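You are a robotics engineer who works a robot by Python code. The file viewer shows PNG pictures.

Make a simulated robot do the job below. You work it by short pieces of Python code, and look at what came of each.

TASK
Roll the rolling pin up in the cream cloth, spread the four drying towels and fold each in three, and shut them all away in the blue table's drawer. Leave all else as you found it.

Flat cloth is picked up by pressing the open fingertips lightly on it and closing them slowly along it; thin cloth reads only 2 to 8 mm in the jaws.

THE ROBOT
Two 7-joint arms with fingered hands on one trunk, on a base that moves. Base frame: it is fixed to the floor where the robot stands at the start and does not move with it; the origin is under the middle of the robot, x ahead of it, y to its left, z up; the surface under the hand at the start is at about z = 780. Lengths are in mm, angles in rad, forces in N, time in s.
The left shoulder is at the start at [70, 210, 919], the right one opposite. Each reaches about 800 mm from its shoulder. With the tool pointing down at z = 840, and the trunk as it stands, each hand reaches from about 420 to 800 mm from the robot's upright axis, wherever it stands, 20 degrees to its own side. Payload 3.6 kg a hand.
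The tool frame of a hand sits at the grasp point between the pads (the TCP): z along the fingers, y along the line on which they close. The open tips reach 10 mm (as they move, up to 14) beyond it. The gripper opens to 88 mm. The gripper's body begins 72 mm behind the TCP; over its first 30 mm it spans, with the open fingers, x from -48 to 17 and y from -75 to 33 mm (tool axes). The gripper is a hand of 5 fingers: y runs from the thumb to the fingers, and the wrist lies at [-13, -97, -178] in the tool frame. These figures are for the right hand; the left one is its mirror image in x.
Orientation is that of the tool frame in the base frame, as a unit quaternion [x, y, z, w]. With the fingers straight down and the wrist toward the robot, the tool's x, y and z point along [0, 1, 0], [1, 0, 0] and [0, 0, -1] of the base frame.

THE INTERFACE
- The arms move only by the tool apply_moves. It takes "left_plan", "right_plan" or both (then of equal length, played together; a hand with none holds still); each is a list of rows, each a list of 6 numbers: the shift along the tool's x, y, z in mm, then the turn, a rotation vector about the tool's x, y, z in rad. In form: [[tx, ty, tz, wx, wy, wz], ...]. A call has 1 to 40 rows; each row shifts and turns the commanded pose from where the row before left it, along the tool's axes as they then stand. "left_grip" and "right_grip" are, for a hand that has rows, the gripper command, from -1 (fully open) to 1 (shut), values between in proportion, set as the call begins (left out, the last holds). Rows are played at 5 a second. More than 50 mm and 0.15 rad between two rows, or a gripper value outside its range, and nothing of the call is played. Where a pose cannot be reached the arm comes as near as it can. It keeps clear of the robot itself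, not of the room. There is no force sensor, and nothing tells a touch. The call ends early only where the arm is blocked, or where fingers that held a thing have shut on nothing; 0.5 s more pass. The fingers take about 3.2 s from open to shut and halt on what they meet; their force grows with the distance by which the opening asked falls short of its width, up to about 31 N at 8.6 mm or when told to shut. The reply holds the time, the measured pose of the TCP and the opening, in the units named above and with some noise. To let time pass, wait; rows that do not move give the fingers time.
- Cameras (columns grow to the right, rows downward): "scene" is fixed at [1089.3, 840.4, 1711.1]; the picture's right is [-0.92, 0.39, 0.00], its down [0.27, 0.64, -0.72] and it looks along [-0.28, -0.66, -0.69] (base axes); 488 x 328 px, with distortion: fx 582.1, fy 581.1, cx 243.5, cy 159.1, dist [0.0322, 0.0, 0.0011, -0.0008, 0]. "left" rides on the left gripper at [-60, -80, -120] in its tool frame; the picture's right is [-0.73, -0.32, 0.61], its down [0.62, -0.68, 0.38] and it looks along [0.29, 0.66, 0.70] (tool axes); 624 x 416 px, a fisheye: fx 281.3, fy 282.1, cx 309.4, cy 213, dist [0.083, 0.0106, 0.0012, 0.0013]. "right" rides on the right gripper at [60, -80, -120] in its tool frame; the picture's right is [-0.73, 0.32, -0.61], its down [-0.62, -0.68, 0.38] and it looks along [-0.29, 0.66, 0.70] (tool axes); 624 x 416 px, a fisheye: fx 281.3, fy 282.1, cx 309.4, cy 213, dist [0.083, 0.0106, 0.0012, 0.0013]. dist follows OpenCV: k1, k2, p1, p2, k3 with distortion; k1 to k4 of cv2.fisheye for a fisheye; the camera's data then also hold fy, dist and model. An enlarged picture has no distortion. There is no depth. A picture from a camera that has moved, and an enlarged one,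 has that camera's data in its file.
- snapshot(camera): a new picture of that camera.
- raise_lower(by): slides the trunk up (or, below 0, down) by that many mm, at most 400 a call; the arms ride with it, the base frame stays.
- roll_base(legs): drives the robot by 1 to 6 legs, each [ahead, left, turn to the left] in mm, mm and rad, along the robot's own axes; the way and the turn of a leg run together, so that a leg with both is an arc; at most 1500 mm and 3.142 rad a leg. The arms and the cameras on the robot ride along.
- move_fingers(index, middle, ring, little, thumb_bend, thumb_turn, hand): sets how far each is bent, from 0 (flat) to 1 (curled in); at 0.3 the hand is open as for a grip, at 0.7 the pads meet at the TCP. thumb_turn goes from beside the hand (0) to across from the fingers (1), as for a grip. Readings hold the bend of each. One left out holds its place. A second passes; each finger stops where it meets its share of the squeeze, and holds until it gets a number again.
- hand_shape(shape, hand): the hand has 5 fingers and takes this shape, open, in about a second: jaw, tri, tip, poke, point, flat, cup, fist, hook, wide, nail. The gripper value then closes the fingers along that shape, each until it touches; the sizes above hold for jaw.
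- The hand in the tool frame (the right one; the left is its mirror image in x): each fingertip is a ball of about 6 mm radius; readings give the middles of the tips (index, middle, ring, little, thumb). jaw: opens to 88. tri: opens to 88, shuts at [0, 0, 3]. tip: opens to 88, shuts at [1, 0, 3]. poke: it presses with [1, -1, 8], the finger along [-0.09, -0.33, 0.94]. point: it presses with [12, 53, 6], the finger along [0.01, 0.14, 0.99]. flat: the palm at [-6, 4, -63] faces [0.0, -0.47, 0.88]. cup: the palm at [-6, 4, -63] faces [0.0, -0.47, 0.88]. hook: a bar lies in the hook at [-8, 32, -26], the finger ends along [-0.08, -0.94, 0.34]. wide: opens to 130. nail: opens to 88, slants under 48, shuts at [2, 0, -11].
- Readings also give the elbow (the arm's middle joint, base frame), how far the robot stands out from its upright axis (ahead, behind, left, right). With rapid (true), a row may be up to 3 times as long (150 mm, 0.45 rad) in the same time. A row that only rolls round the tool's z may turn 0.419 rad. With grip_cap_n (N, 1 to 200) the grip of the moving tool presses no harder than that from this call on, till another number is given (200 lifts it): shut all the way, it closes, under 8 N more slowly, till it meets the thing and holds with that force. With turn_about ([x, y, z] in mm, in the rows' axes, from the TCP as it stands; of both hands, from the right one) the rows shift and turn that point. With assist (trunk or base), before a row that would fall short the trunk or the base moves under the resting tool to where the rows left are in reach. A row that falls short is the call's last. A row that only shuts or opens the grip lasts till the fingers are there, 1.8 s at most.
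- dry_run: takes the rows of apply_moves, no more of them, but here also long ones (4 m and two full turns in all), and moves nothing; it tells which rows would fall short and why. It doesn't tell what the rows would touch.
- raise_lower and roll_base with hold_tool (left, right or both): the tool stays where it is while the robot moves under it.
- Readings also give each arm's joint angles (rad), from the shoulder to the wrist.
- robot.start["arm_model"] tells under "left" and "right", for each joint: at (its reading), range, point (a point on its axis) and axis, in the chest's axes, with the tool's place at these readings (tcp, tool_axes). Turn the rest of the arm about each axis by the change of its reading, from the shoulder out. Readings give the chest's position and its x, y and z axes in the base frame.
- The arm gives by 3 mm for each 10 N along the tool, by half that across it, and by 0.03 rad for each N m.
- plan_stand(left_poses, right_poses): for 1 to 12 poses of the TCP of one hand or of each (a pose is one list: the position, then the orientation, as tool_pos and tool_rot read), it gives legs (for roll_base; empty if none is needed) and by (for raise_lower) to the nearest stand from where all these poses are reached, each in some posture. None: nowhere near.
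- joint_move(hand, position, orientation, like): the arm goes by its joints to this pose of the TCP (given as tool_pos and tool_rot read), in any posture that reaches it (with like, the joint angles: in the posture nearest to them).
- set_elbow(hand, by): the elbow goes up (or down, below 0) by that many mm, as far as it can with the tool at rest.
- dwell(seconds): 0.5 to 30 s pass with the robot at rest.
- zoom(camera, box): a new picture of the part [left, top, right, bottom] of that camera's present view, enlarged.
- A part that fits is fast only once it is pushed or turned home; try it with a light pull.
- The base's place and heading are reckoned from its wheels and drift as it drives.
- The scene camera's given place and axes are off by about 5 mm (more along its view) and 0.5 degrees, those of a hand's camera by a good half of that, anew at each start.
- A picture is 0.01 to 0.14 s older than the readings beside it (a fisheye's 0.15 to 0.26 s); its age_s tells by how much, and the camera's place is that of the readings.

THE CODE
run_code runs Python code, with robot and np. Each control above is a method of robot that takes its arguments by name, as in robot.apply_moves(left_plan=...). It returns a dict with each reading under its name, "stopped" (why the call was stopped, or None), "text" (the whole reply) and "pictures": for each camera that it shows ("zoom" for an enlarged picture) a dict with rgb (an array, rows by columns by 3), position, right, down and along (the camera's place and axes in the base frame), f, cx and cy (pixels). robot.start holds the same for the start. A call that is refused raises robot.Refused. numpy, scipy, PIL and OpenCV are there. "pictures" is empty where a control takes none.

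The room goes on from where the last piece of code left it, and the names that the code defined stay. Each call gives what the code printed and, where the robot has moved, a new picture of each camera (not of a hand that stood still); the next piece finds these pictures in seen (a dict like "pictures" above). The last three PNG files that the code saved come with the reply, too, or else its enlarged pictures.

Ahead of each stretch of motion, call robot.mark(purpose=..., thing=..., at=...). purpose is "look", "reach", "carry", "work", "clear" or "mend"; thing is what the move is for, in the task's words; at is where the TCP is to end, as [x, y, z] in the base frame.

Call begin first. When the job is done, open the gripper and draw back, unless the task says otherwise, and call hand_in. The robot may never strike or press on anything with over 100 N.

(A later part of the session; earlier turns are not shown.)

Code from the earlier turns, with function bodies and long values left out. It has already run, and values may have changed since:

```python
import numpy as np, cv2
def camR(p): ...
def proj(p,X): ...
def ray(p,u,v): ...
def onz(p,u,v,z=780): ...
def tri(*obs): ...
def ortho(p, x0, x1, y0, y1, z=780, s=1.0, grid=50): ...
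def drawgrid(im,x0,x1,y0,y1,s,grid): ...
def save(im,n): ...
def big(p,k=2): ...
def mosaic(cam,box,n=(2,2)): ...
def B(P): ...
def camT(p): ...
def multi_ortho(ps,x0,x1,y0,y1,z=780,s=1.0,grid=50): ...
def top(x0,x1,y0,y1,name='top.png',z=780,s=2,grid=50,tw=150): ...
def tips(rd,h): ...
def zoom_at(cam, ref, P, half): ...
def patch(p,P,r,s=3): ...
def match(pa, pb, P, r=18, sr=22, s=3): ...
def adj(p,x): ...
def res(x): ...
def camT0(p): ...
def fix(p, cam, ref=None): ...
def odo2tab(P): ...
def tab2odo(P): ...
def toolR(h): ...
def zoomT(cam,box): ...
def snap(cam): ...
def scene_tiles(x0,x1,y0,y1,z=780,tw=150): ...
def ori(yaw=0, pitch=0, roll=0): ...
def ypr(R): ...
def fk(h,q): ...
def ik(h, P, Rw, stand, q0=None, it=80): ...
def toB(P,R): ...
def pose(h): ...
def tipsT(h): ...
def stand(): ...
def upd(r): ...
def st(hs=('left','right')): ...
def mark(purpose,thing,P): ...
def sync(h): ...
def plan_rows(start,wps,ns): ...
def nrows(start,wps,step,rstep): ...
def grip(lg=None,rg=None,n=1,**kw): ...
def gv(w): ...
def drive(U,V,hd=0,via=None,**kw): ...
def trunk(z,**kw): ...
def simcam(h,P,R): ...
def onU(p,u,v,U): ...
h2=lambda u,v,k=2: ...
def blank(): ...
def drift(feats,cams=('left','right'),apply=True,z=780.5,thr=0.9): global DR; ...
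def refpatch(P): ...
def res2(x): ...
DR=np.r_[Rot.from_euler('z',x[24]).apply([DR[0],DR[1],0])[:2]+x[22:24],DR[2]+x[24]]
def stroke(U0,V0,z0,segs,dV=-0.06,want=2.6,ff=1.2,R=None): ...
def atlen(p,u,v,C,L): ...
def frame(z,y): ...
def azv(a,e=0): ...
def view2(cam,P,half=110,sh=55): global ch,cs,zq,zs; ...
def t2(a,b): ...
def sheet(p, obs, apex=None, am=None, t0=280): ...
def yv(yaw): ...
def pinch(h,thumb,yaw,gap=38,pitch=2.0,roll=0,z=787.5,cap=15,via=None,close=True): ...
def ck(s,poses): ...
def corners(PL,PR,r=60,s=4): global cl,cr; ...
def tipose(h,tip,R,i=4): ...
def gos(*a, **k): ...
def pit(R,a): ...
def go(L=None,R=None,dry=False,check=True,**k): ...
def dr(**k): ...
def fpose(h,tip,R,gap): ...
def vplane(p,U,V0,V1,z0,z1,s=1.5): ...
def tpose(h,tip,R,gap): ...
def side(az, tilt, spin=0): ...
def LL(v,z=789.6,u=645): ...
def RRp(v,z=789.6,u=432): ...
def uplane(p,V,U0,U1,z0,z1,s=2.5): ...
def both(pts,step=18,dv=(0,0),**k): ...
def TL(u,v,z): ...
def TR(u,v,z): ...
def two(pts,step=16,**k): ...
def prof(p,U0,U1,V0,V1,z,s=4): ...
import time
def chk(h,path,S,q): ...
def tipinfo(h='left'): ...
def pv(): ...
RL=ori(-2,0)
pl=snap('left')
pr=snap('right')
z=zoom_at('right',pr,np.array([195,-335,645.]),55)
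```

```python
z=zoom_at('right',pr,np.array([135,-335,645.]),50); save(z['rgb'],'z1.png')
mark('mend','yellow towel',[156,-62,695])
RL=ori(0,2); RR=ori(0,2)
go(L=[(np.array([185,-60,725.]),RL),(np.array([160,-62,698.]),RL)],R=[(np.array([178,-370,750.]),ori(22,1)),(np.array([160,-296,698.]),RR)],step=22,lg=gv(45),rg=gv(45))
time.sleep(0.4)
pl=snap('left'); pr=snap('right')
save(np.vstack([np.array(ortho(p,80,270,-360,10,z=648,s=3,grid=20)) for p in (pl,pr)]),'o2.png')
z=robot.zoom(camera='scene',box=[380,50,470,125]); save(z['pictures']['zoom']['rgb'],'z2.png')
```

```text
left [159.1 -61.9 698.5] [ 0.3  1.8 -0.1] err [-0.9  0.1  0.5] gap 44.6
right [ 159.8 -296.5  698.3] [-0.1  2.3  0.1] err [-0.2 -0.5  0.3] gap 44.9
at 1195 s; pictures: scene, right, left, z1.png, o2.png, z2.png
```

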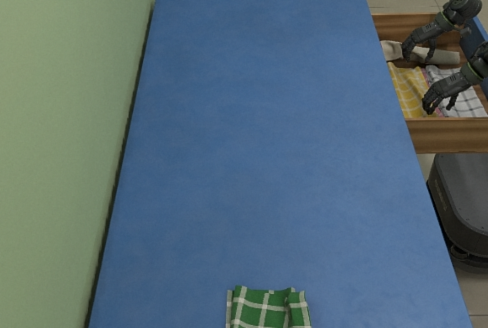

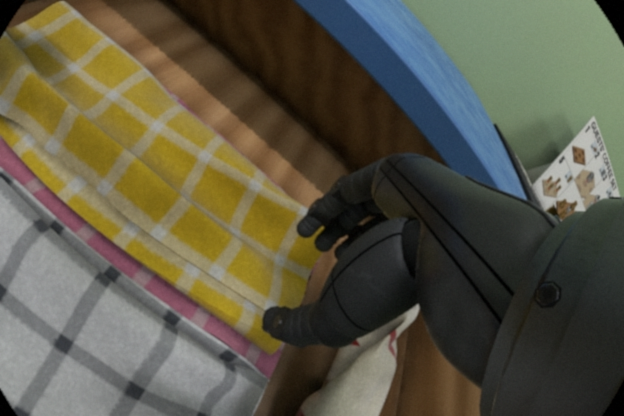

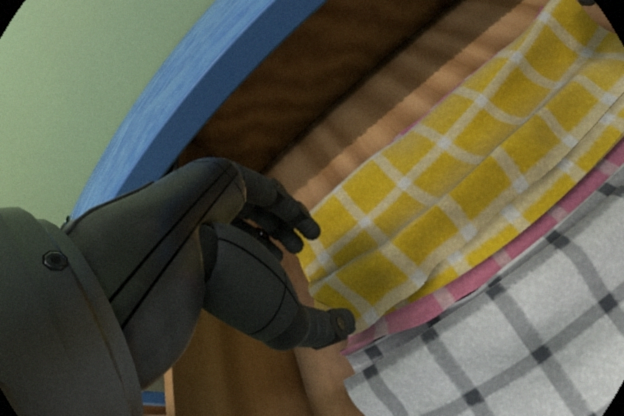

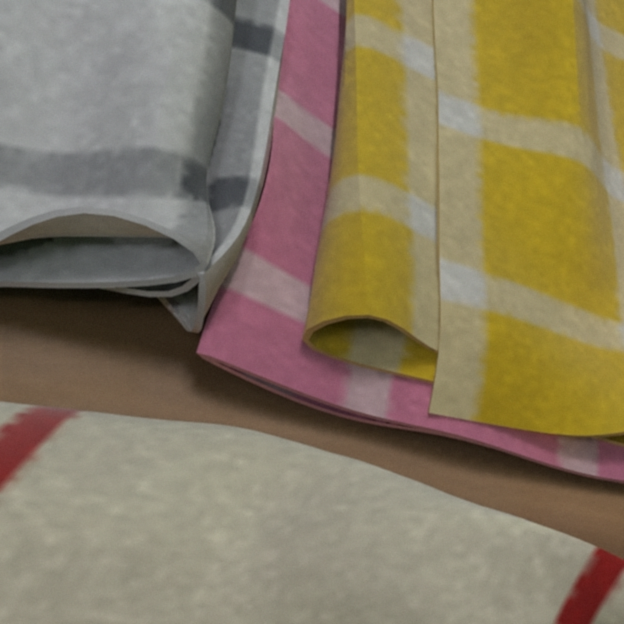

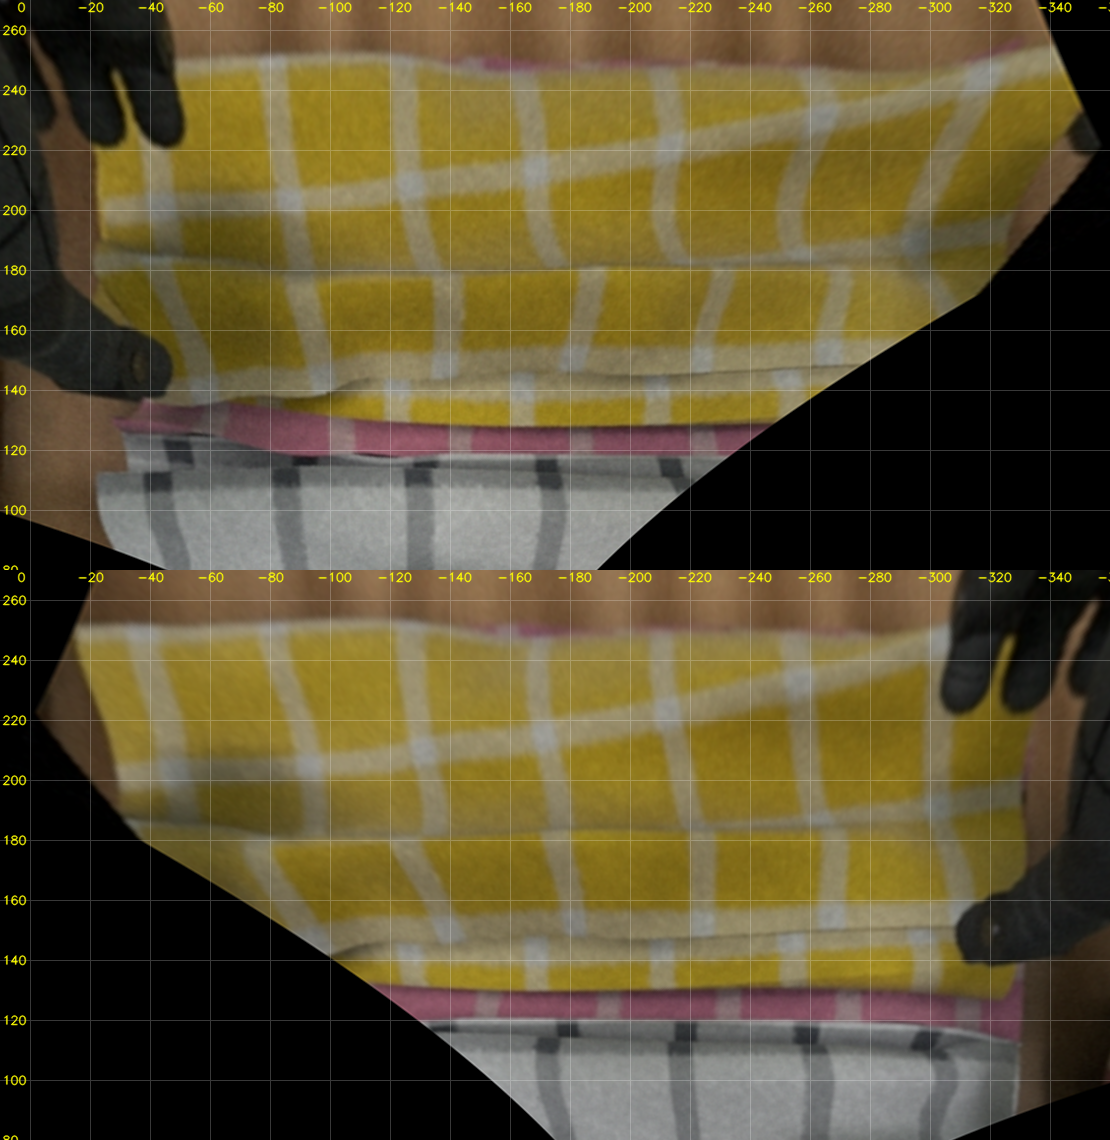

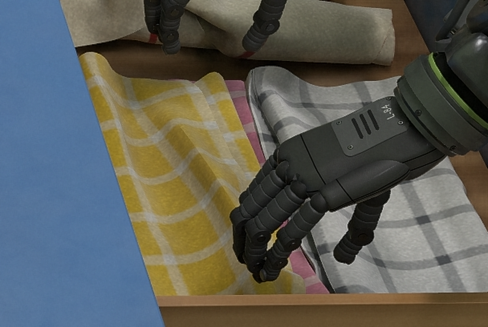

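```python
RL=ori(0,0); RR=ori(0,0.5)
PL=np.array([149,-78,648.5]); PR=np.array([150,-294,646.8])
mark('mend','yellow towel',PL)
go(L=[(PL+[0,0,28],RL)],R=[(PR+[0,0,28],RR)],step=9,lg=gv(33),rg=gv(39),hold=1)
gos(L=[(PL,RL)],R=[(PR,RR)],step=8,grip_cap_n=13)
print(np.round(tipsT('left')[[0,1,4]],1),np.round(tipsT('right')[[0,1,4]],1))
a=zoomT('left',[250,200,430,370])['rgb']; b=zoomT('right',[194,200,374,370])['rgb']; save(np.hstack([a,b]),'pv.png')
```

```text
left [148.1 -77.3 676.8] [ 0.3  0.1 -0.1] err [-0.9  0.7  0.3] gap 33.1
right [ 149.9 -294.9  675. ] [0.  0.8 0.2] err [-0.1 -0.9  0.2] gap 38.9
left [148.5 -77.5 649.2] [ 0.3  0.1 -0.1] err [-0.5  0.5  0.7] gap 33.1
right [ 149.6 -295.1  647.2] [0.  0.8 0.2] err [-0.4 -1.1  0.4] gap 38.9
[[170.2 -81.6 646.3]
 [170.6 -67.9 646.1]
 [126.  -77.5 647.3]] [[ 174.3 -290.1  644.8]
 [ 174.4 -304.6  644.2]
 [ 124.1 -295.4  644.6]]
at 1198 s; pictures: scene, right, left, pv.png
```

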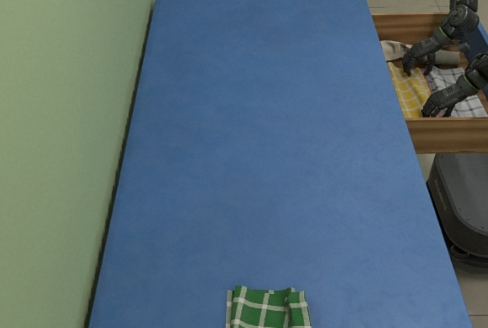

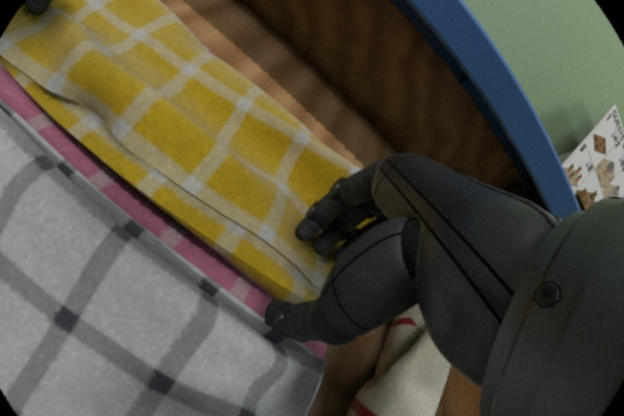

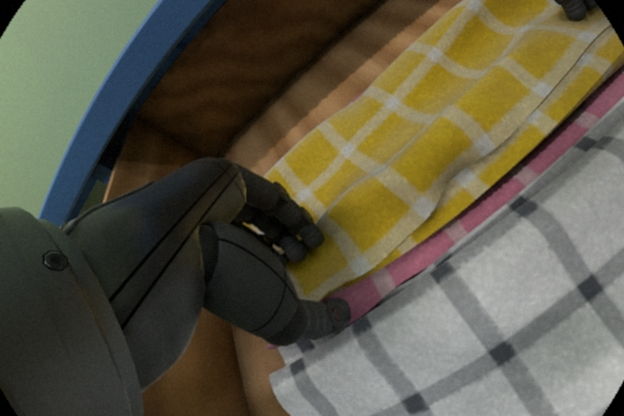

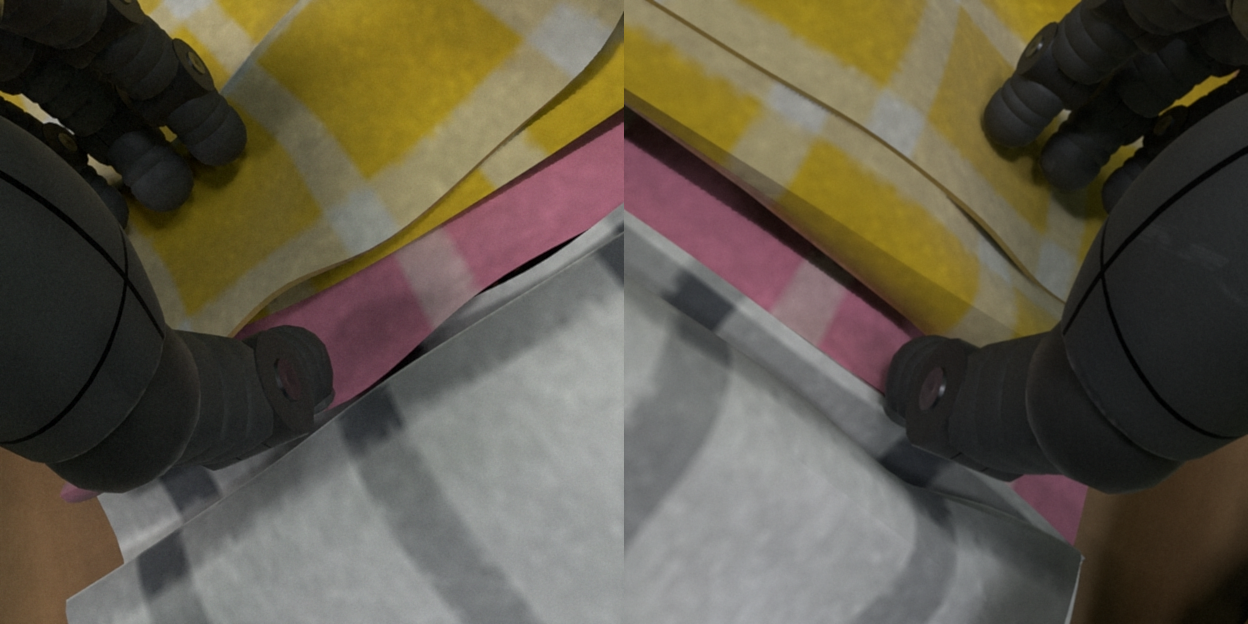

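```python
gos(L=[(PL+[9,0,-2.5],RL)],R=[(PR+[12,0,-0.5],RR)],lg=gv(14),rg=gv(14),step=2.7,hold=2)
print(np.round(tipsT('left')[[0,1,4]],1),np.round(tipsT('right')[[0,1,4]],1))
pv()
```

```text
left [157.6 -77.7 646.6] [ 0.3  0.1 -0.1] err [-0.4  0.3  0.6] gap 9.4
right [ 162.  -295.1  646.4] [0.  0.8 0.2] err [-0.  -1.1  0.1] gap 8.5
[[165.9 -82.3 644.2]
 [167.3 -67.7 643.3]
 [149.3 -77.2 645.3]] [[ 170.  -290.2  644.2]
 [ 173.2 -303.7  644.2]
 [ 154.  -295.6  644.7]]
at 1200 s; pictures: scene, right, left, pv.png
```

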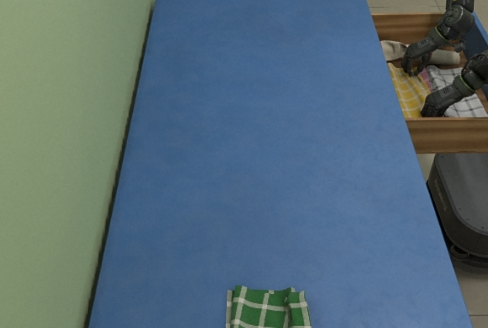

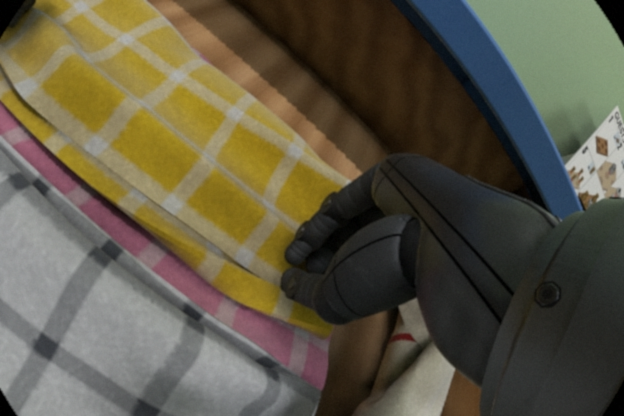

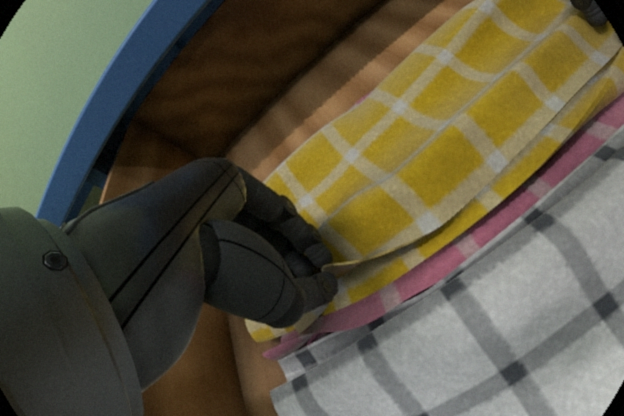

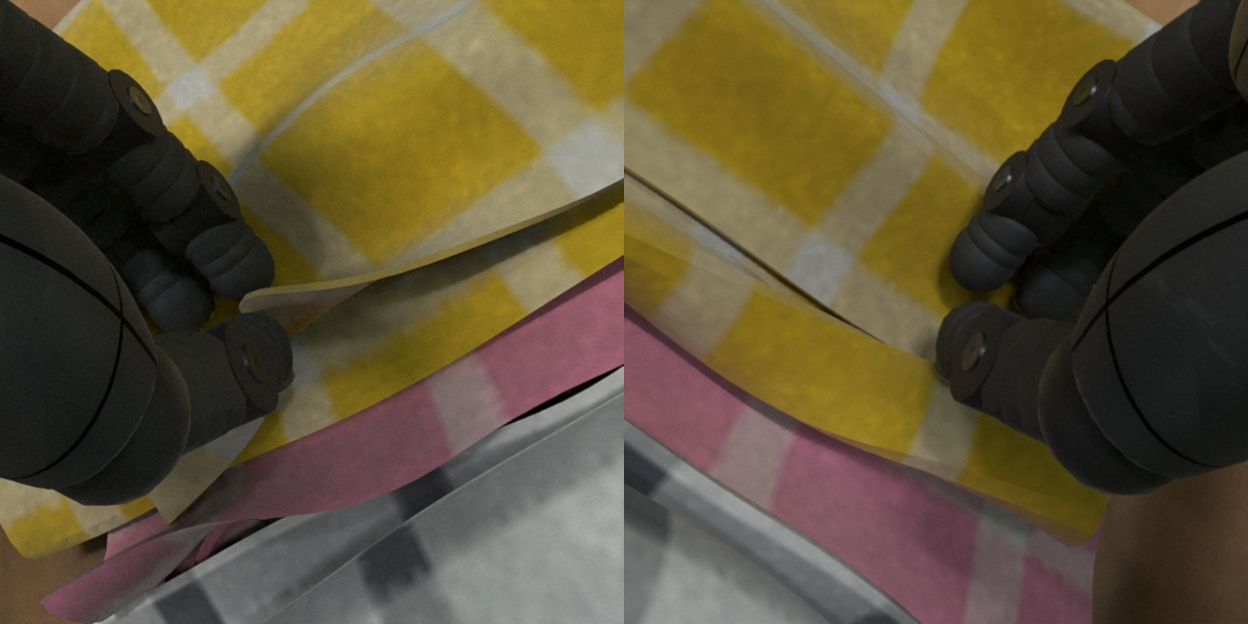

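```python
RL=ori(0,-1); RR=ori(0,-1)
PL=np.array([165,-78,643.]); PR=np.array([162.5,-294,643.])
gos(L=[(np.array([160,-78,657.]),RL),(PL+[0,0,16],RL)],R=[(np.array([162,-294,657.]),RR),(PR+[0,0,16],RR)],ns=[2,3],lg=gv(36),rg=gv(38),hold=2)
a=zoomT('left',[250,200,430,370])['rgb']; b=zoomT('right',[194,200,374,370])['rgb']; save(np.hstack([a,b]),'pv0.png')
gos(L=[(PL,RL)],R=[(PR,RR)],step=6,grip_cap_n=20,hold=1)
print(np.round(tipsT('left')[[0,1,4]],1),np.round(tipsT('right')[[0,1,4]],1))
a=zoomT('left',[250,200,430,370])['rgb']; b=zoomT('right',[194,200,374,370])['rgb']; save(np.hstack([a,b]),'pv.png')
```

```text
left [164.7 -77.1 659.3] [ 0.3 -1.1  0. ] err [-0.3  0.9  0.3] gap 35.2
right [ 162.6 -295.1  658.6] [ 0.1 -0.6  0.1] err [ 0.1 -1.1 -0.4] gap 37.0
left [164.7 -77.3 643.9] [ 0.3 -1.1  0. ] err [-0.3  0.7  0.9] gap 35.2
right [ 162.3 -294.8  643. ] [ 0.1 -0.5  0.2] err [-0.2 -0.8 -0. ] gap 37.0
[[188.1 -82.  641. ]
 [189.3 -68.4 640.6]
 [140.5 -77.6 641. ]] [[ 186.8 -289.9  639.6]
 [ 188.4 -304.3  640. ]
 [ 136.2 -294.5  640. ]]
at 1203 s; pictures: scene, right, left, pv0.png, pv.png
```

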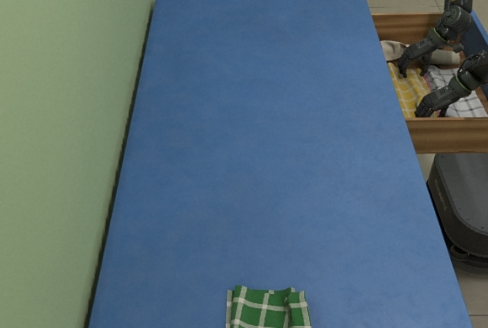

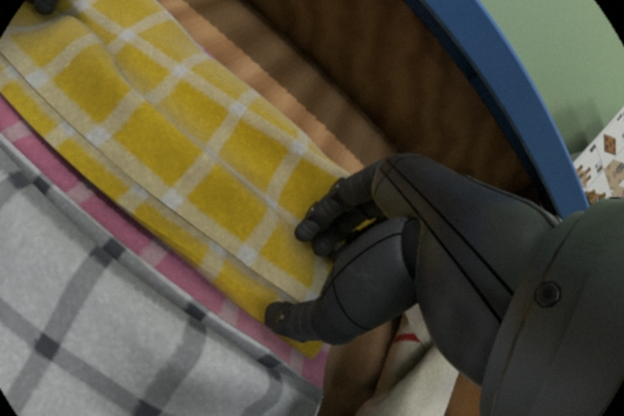

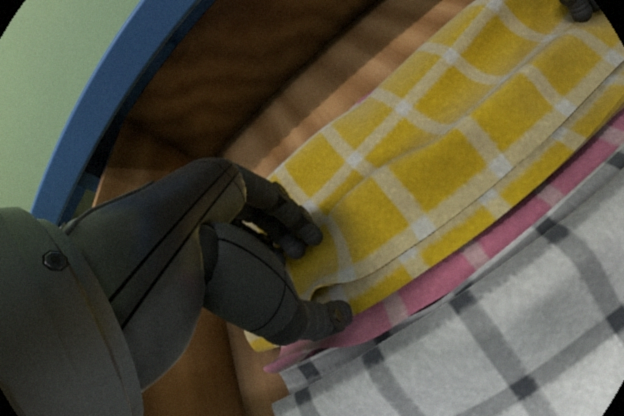

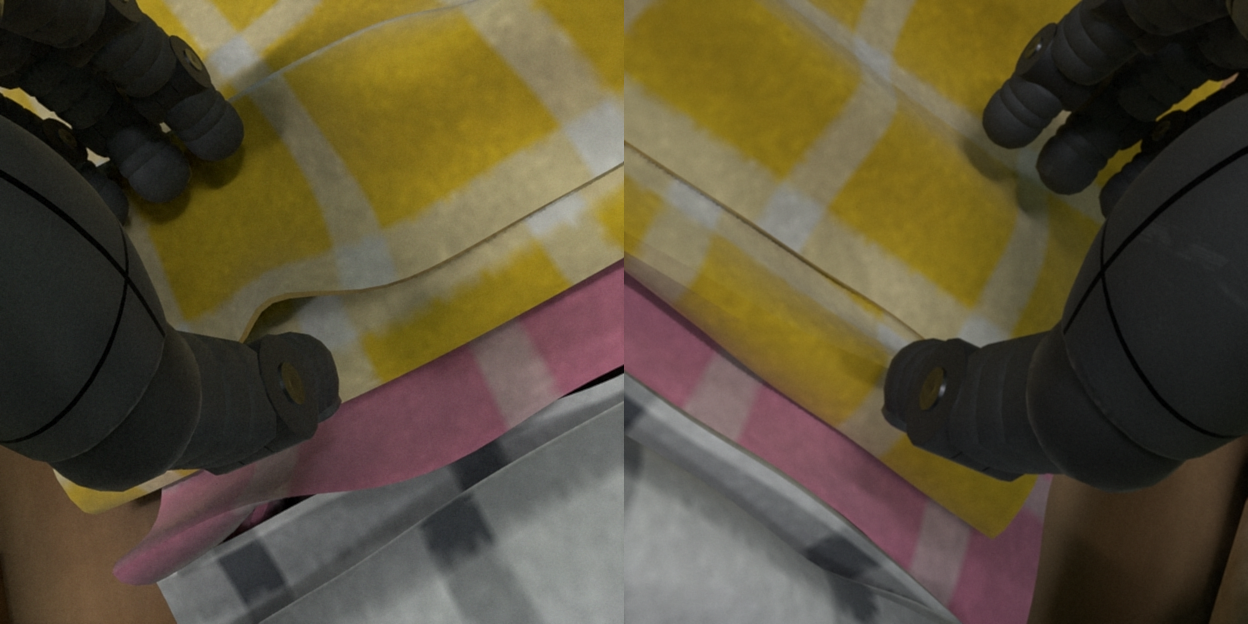

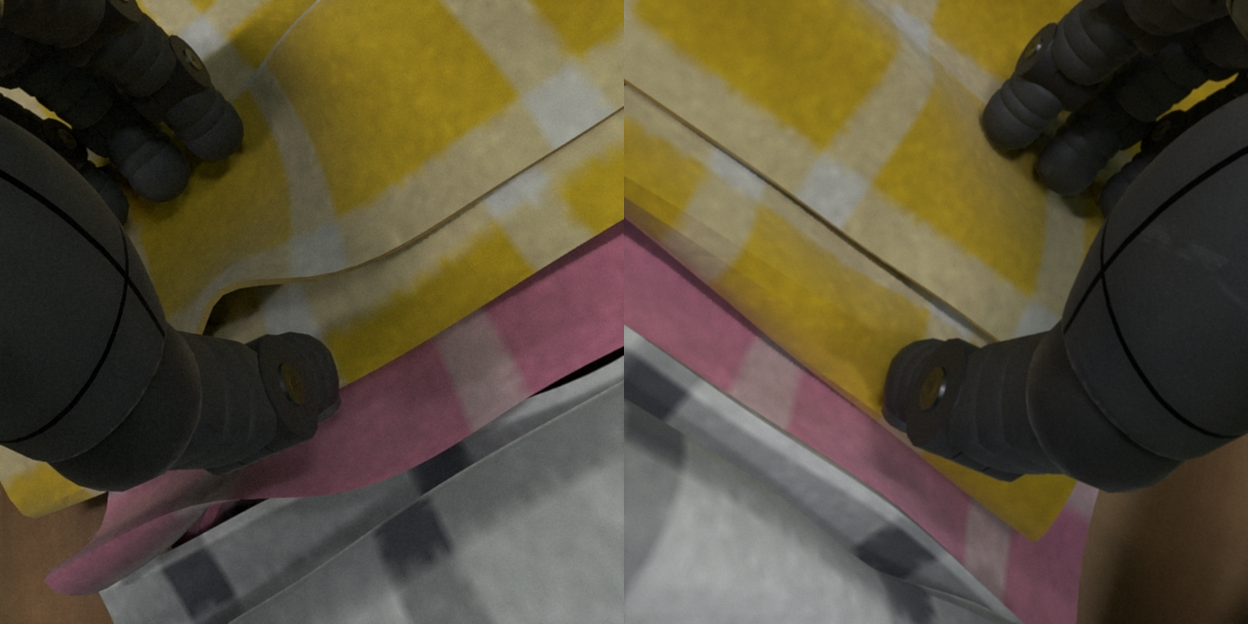

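```python
PL=np.array([169,-78,638.5]); PR=np.array([162.5,-294,638.])
gos(L=[(np.array([169,-78,644.]),RL),(PL,RL)],R=[(np.array([162.5,-294,641.]),RR),(PR,RR)],step=4,hold=1)
print(np.round(tipsT('left')[[0,1,4]],1),np.round(tipsT('right')[[0,1,4]],1))
a=zoomT('left',[250,200,430,370])['rgb']; b=zoomT('right',[194,200,374,370])['rgb']; save(np.hstack([a,b]),'pv.png')
```

```text
left [168.3 -77.2 639.9] [ 0.3 -1.   0.1] err [-0.7  0.8  1.4] gap 35.4
right [ 162.7 -295.   639.2] [ 0.  -0.6  0.1] err [ 0.2 -1.   1.2] gap 37.0
[[191.7 -81.8 637. ]
 [192.9 -68.2 636.7]
 [144.2 -77.4 636.9]] [[ 187.2 -290.2  635.8]
 [ 188.9 -304.6  636.2]
 [ 136.7 -294.7  636.3]]
at 1204 s; pictures: scene, right, left, pv.png
```

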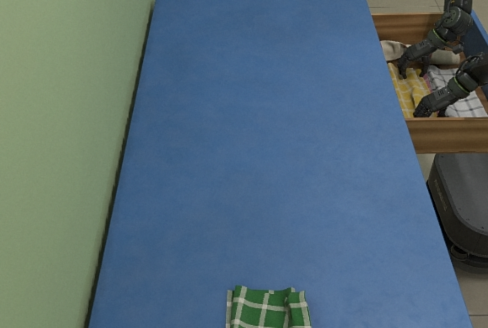

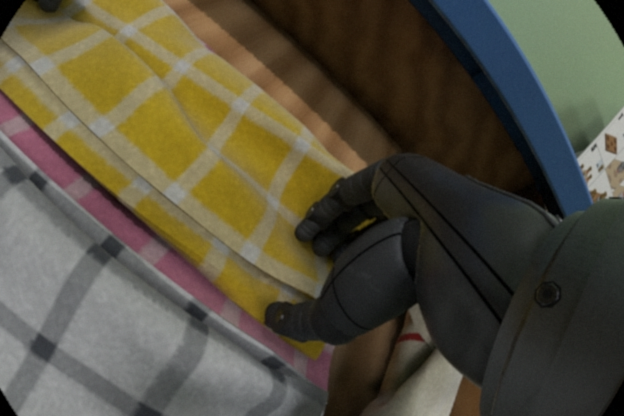

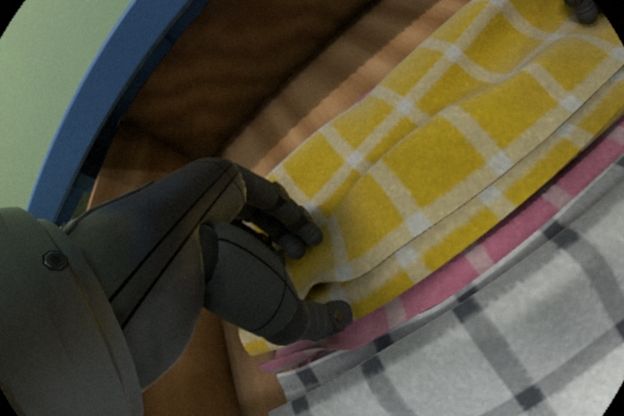

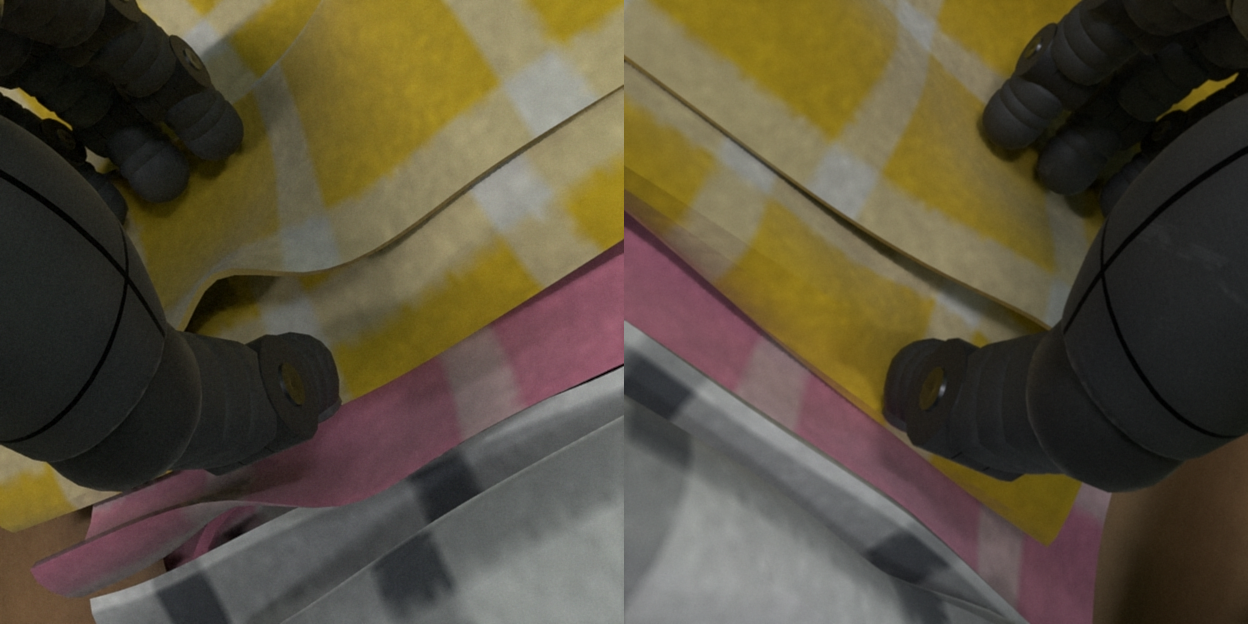

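```python
PL=np.array([169,-78,636.5]); PR=np.array([162.5,-294,636.])
gos(L=[(PL,RL)],R=[(PR,RR)],step=4)
gos(L=[(PL+[11,0,0],RL)],R=[(PR+[12,0,0],RR)],lg=gv(14),rg=gv(14),step=2.7,hold=2)
print(np.round(tipsT('left')[[0,1,4]],1),np.round(tipsT('right')[[0,1,4]],1))
pv()
```

```text
left [168.4 -77.4 639. ] [ 0.3 -0.8  0.2] err [-0.6  0.6  2.5] gap 34.7
right [ 162.4 -294.8  637.8] [ 0.  -0.4  0.1] err [-0.1 -0.8  1.8] gap 38.0
left [179.5 -77.2 637.2] [ 0.3 -1.   0.1] err [-0.5  0.8  0.7] gap 7.8
right [ 174.6 -294.8  636.8] [ 0.  -0.6  0.1] err [ 0.1 -0.8  0.8] gap 9.9
[[187.5 -82.1 634.3]
 [189.8 -68.5 633.2]
 [173.7 -77.1 636.5]] [[ 183.2 -289.9  635.3]
 [ 183.6 -303.9  633.6]
 [ 167.7 -295.   635.1]]
at 1208 s; pictures: scene, right, left, pv.png
```

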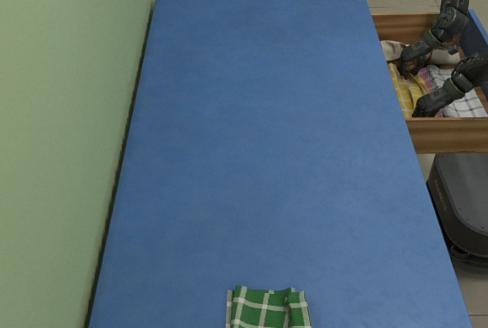

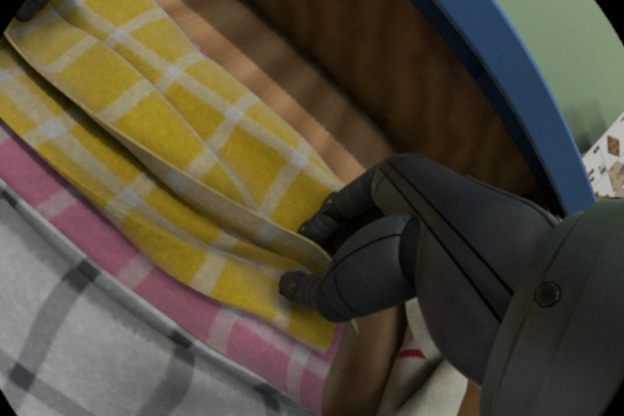

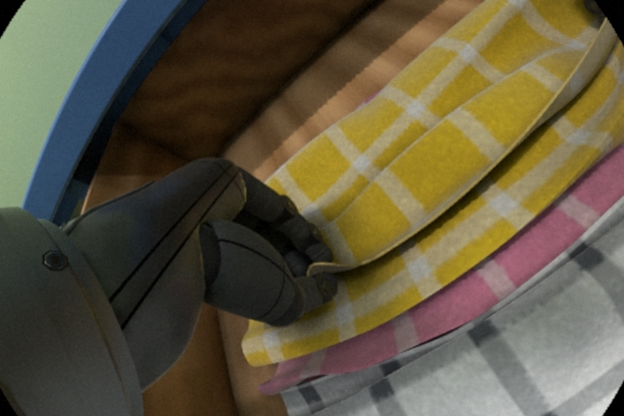

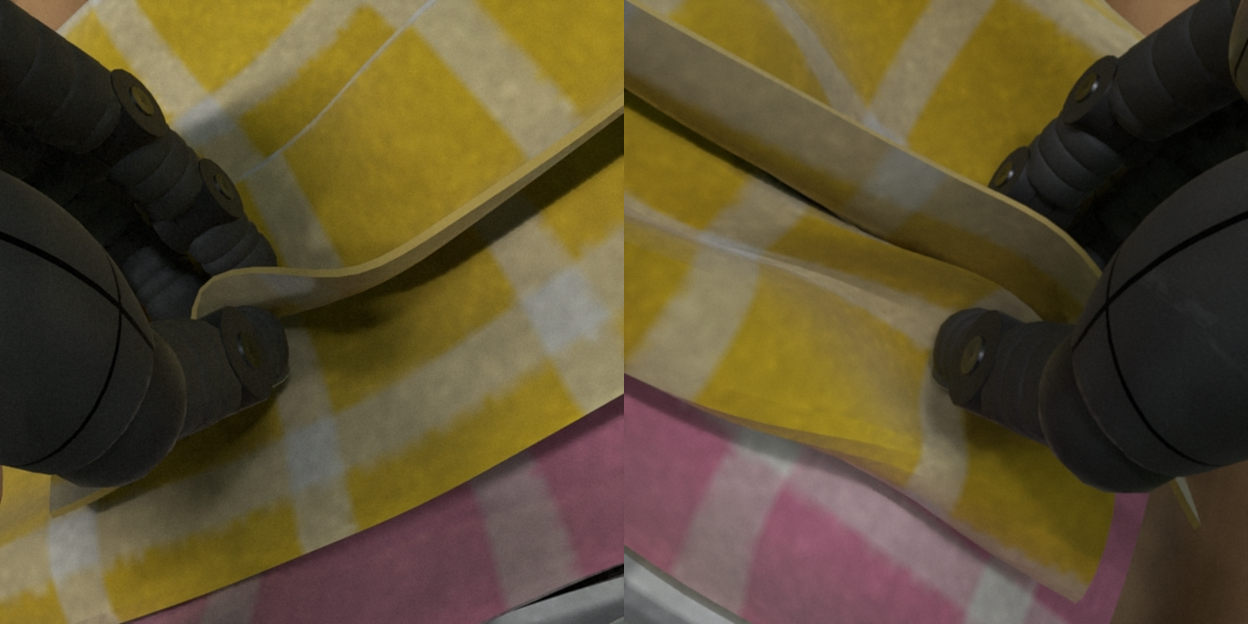

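```python
grip(rg=1,n=2,grip_cap_n=13)
RL=ori(0,0.5)
PL=np.array([170,-76,633.])
gos(L=[(np.array([178,-77,648.]),RL),(np.array([170,-76,650.]),RL)],ns=[2,3],lg=gv(38),hold=3)
a=zoomT('left',[250,200,430,370])['rgb']; save(a,'pv0.png')
gos(L=[(PL,RL)],step=5,hold=1,grip_cap_n=20)
print(np.round(tipsT('left')[[0,1,4]],1))
gos(L=[(PL+[12,0,0],RL)],lg=gv(14),step=2.7,hold=2)
print(np.round(tipsT('left')[[0,1,4]],1))
pv()
```

```text
gaps 3.7 4.4
left [169.4 -75.6 650.7] [ 0.3  0.5 -0.1] err [-0.6  0.4  0.7] gap 36.6
left [169.4 -75.9 637.1] [ 0.3  0.8 -0.1] err [-0.6  0.1  4.1] gap 36.8
[[195.  -80.6 634.6]
 [194.2 -67.3 633.8]
 [143.3 -76.5 633.4]]
left [182.3 -75.5 636. ] [ 0.3  0.7 -0. ] err [0.3 0.5 3. ] gap 12.2
[[191.2 -80.4 634. ]
 [192.5 -66.  634.2]
 [175.1 -76.7 634.7]]
at 1214 s; pictures: scene, left, pv0.png, pv.png
```

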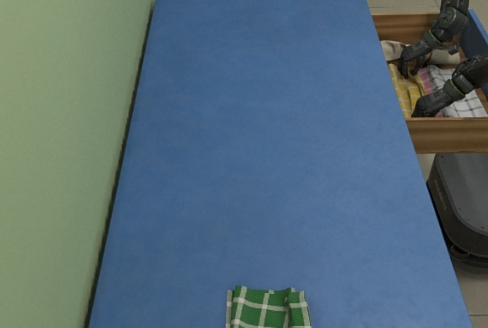

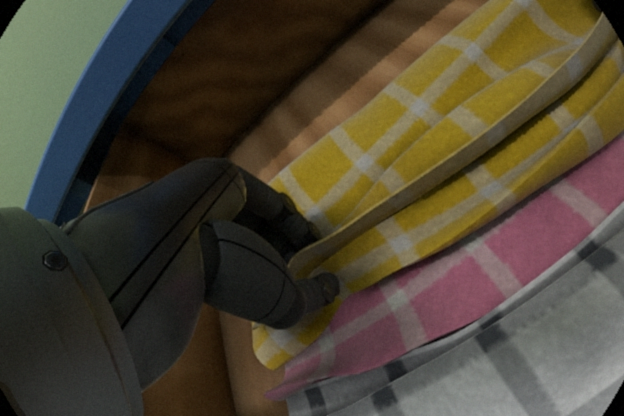

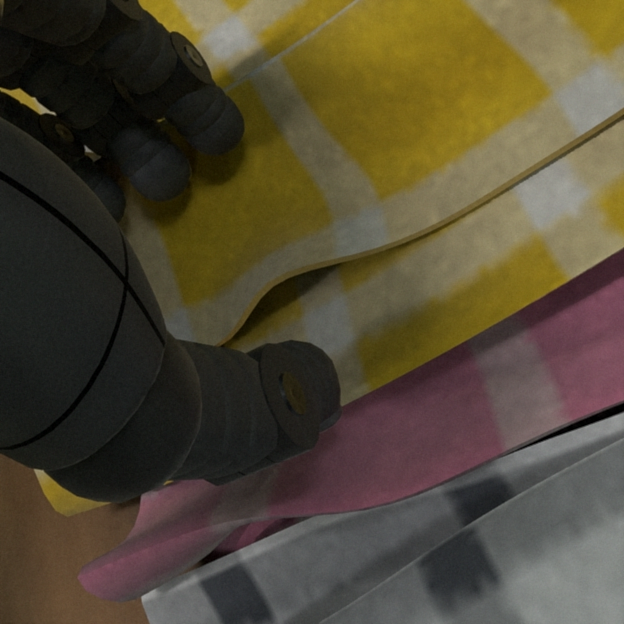

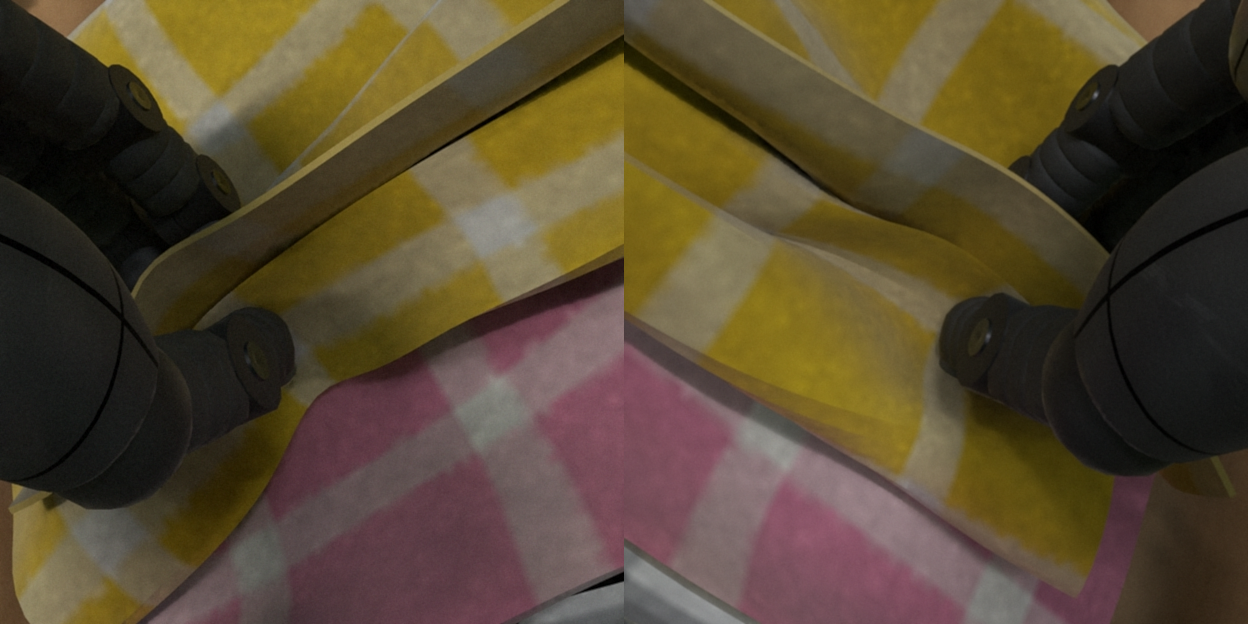

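```python
grip(lg=1,n=2,grip_cap_n=13)
VL,VR=-75,-297
RL=ori(0,4); RR=ori(0,4)
mark('mend','yellow towel',[190,-75,675])
two([(186,672,180,672)],step=8)
pv()
z=robot.zoom(camera='scene',box=[380,50,470,125]); save(z['pictures']['zoom']['rgb'],'z2.png')
```

```text
gaps 6.9 4.4
left [185.4 -74.2 672.4] [ 0.2  3.9 -0.1] err [-0.6  0.8  0.4] gap 6.4
right [ 180.2 -297.7  672.1] [ 0.1  4.1 -0.1] err [ 0.2 -0.7  0.1] gap 4.1
at 1217 s; pictures: scene, right, left, pv.png, z2.png
```

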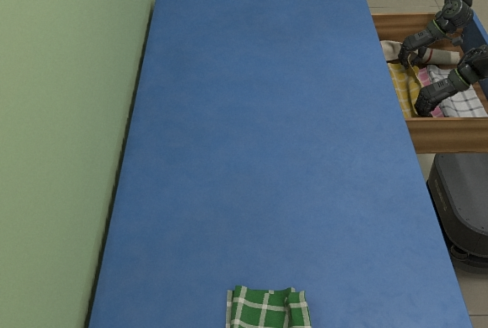

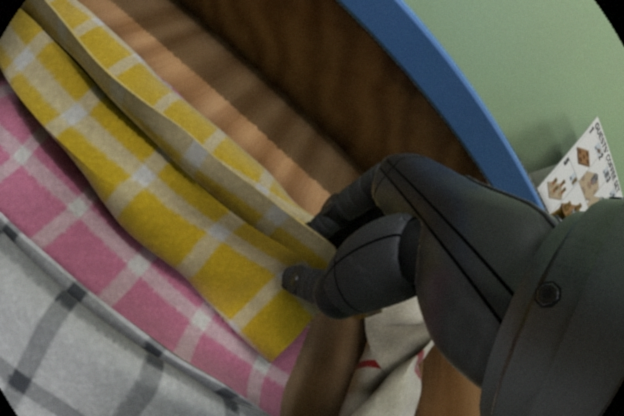

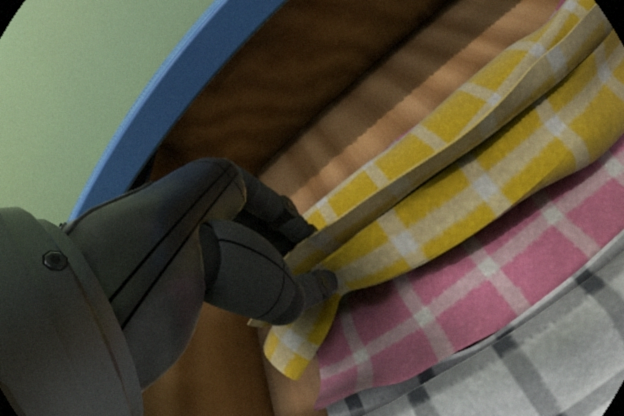

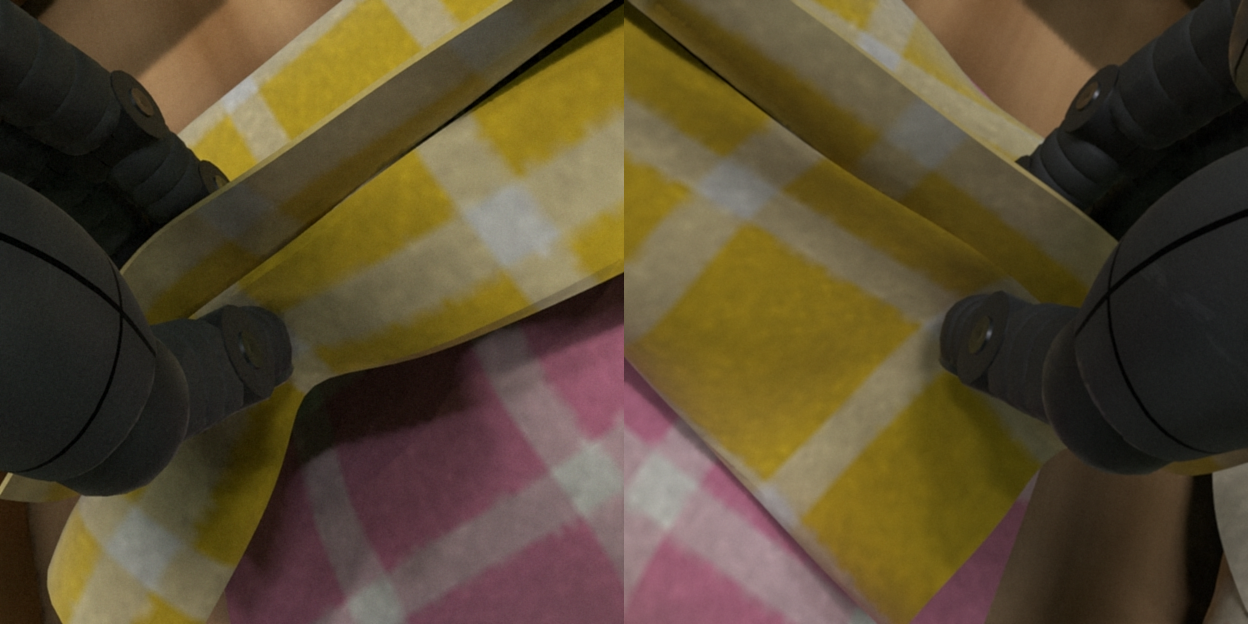

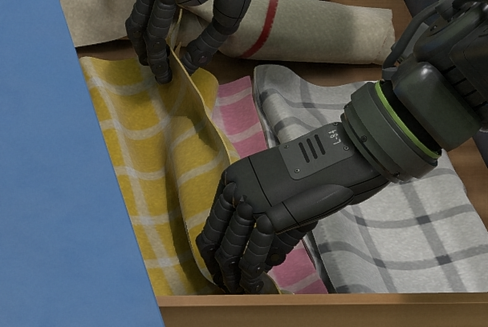

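```python
mark('mend','yellow towel',[205,-75,795])
RL=ori(0,10); RR=ori(0,10)
two([(196,720,192,730),(205,795,205,815)],step=12)
time.sleep(0.8)
zs=zoomT('scene',[385,20,465,115]); save(zs['rgb'],'z1.png')
save(np.array(uplane(zs,-22,130,290,630,830,3)),'u.png')
pl=snap('left'); pr=snap('right')
save(np.vstack([np.array(vplane(p,205,-370,20,620,840,2.0)) for p in (pl,pr)]),'v.png')
```

```text
left [204.8 -74.1 795.3] [0.2 9.9 0.1] err [-0.2  0.9  0.3] gap 6.4
right [ 203.8 -297.9  815. ] [-0.1 10.  -0.2] err [-1.2 -0.9  0. ] gap 4.1
at 1222 s; pictures: scene, right, left, z1.png, u.png, v.png
```

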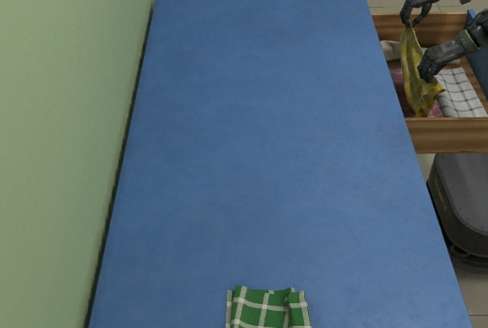

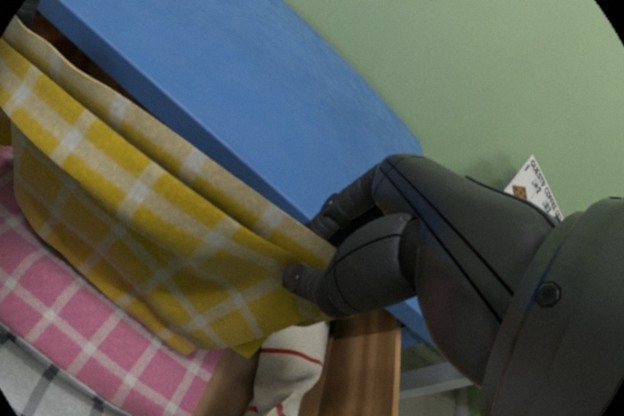

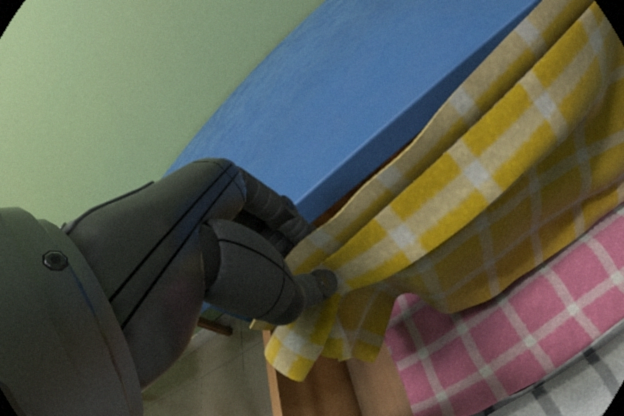

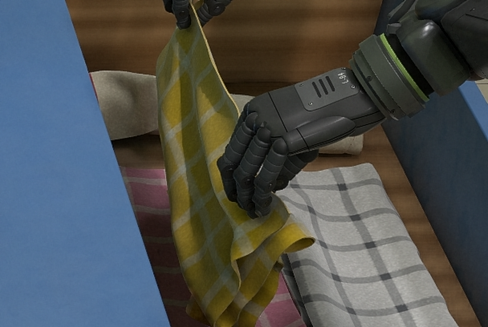

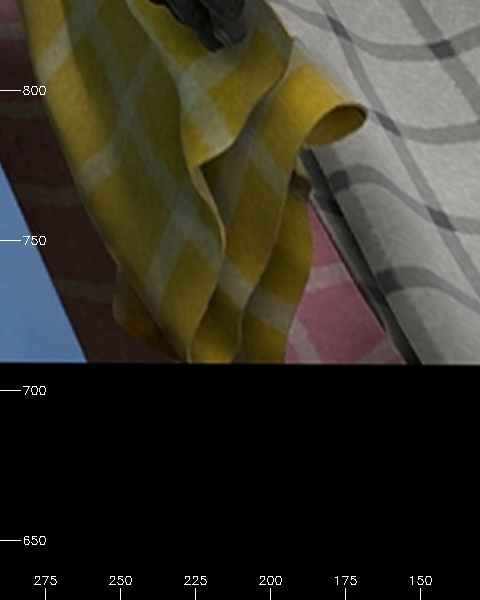

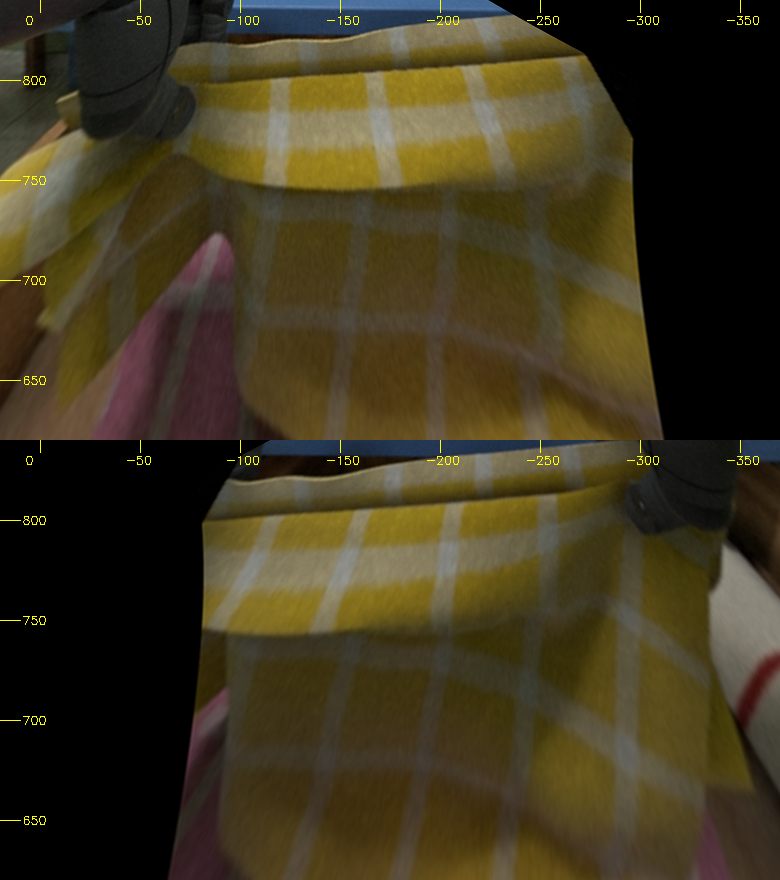

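```python
zl=zoom_at('left',pl,np.array([205,-190,690.]),110); zr=zoom_at('right',pr,np.array([205,-190,690.]),110)
save(np.hstack([zl['rgb'],zr['rgb']]),'h.png')
save(np.vstack([np.array(ortho(p,100,280,-370,10,z=675,s=3,grid=20)) for p in (pl,pr)]),'o2.png')
zs=zoomT('scene',[385,50,465,130]); save(zs['rgb'],'z1.png')
```

```text
at 1224 s; pictures: h.png, o2.png, z1.png
```

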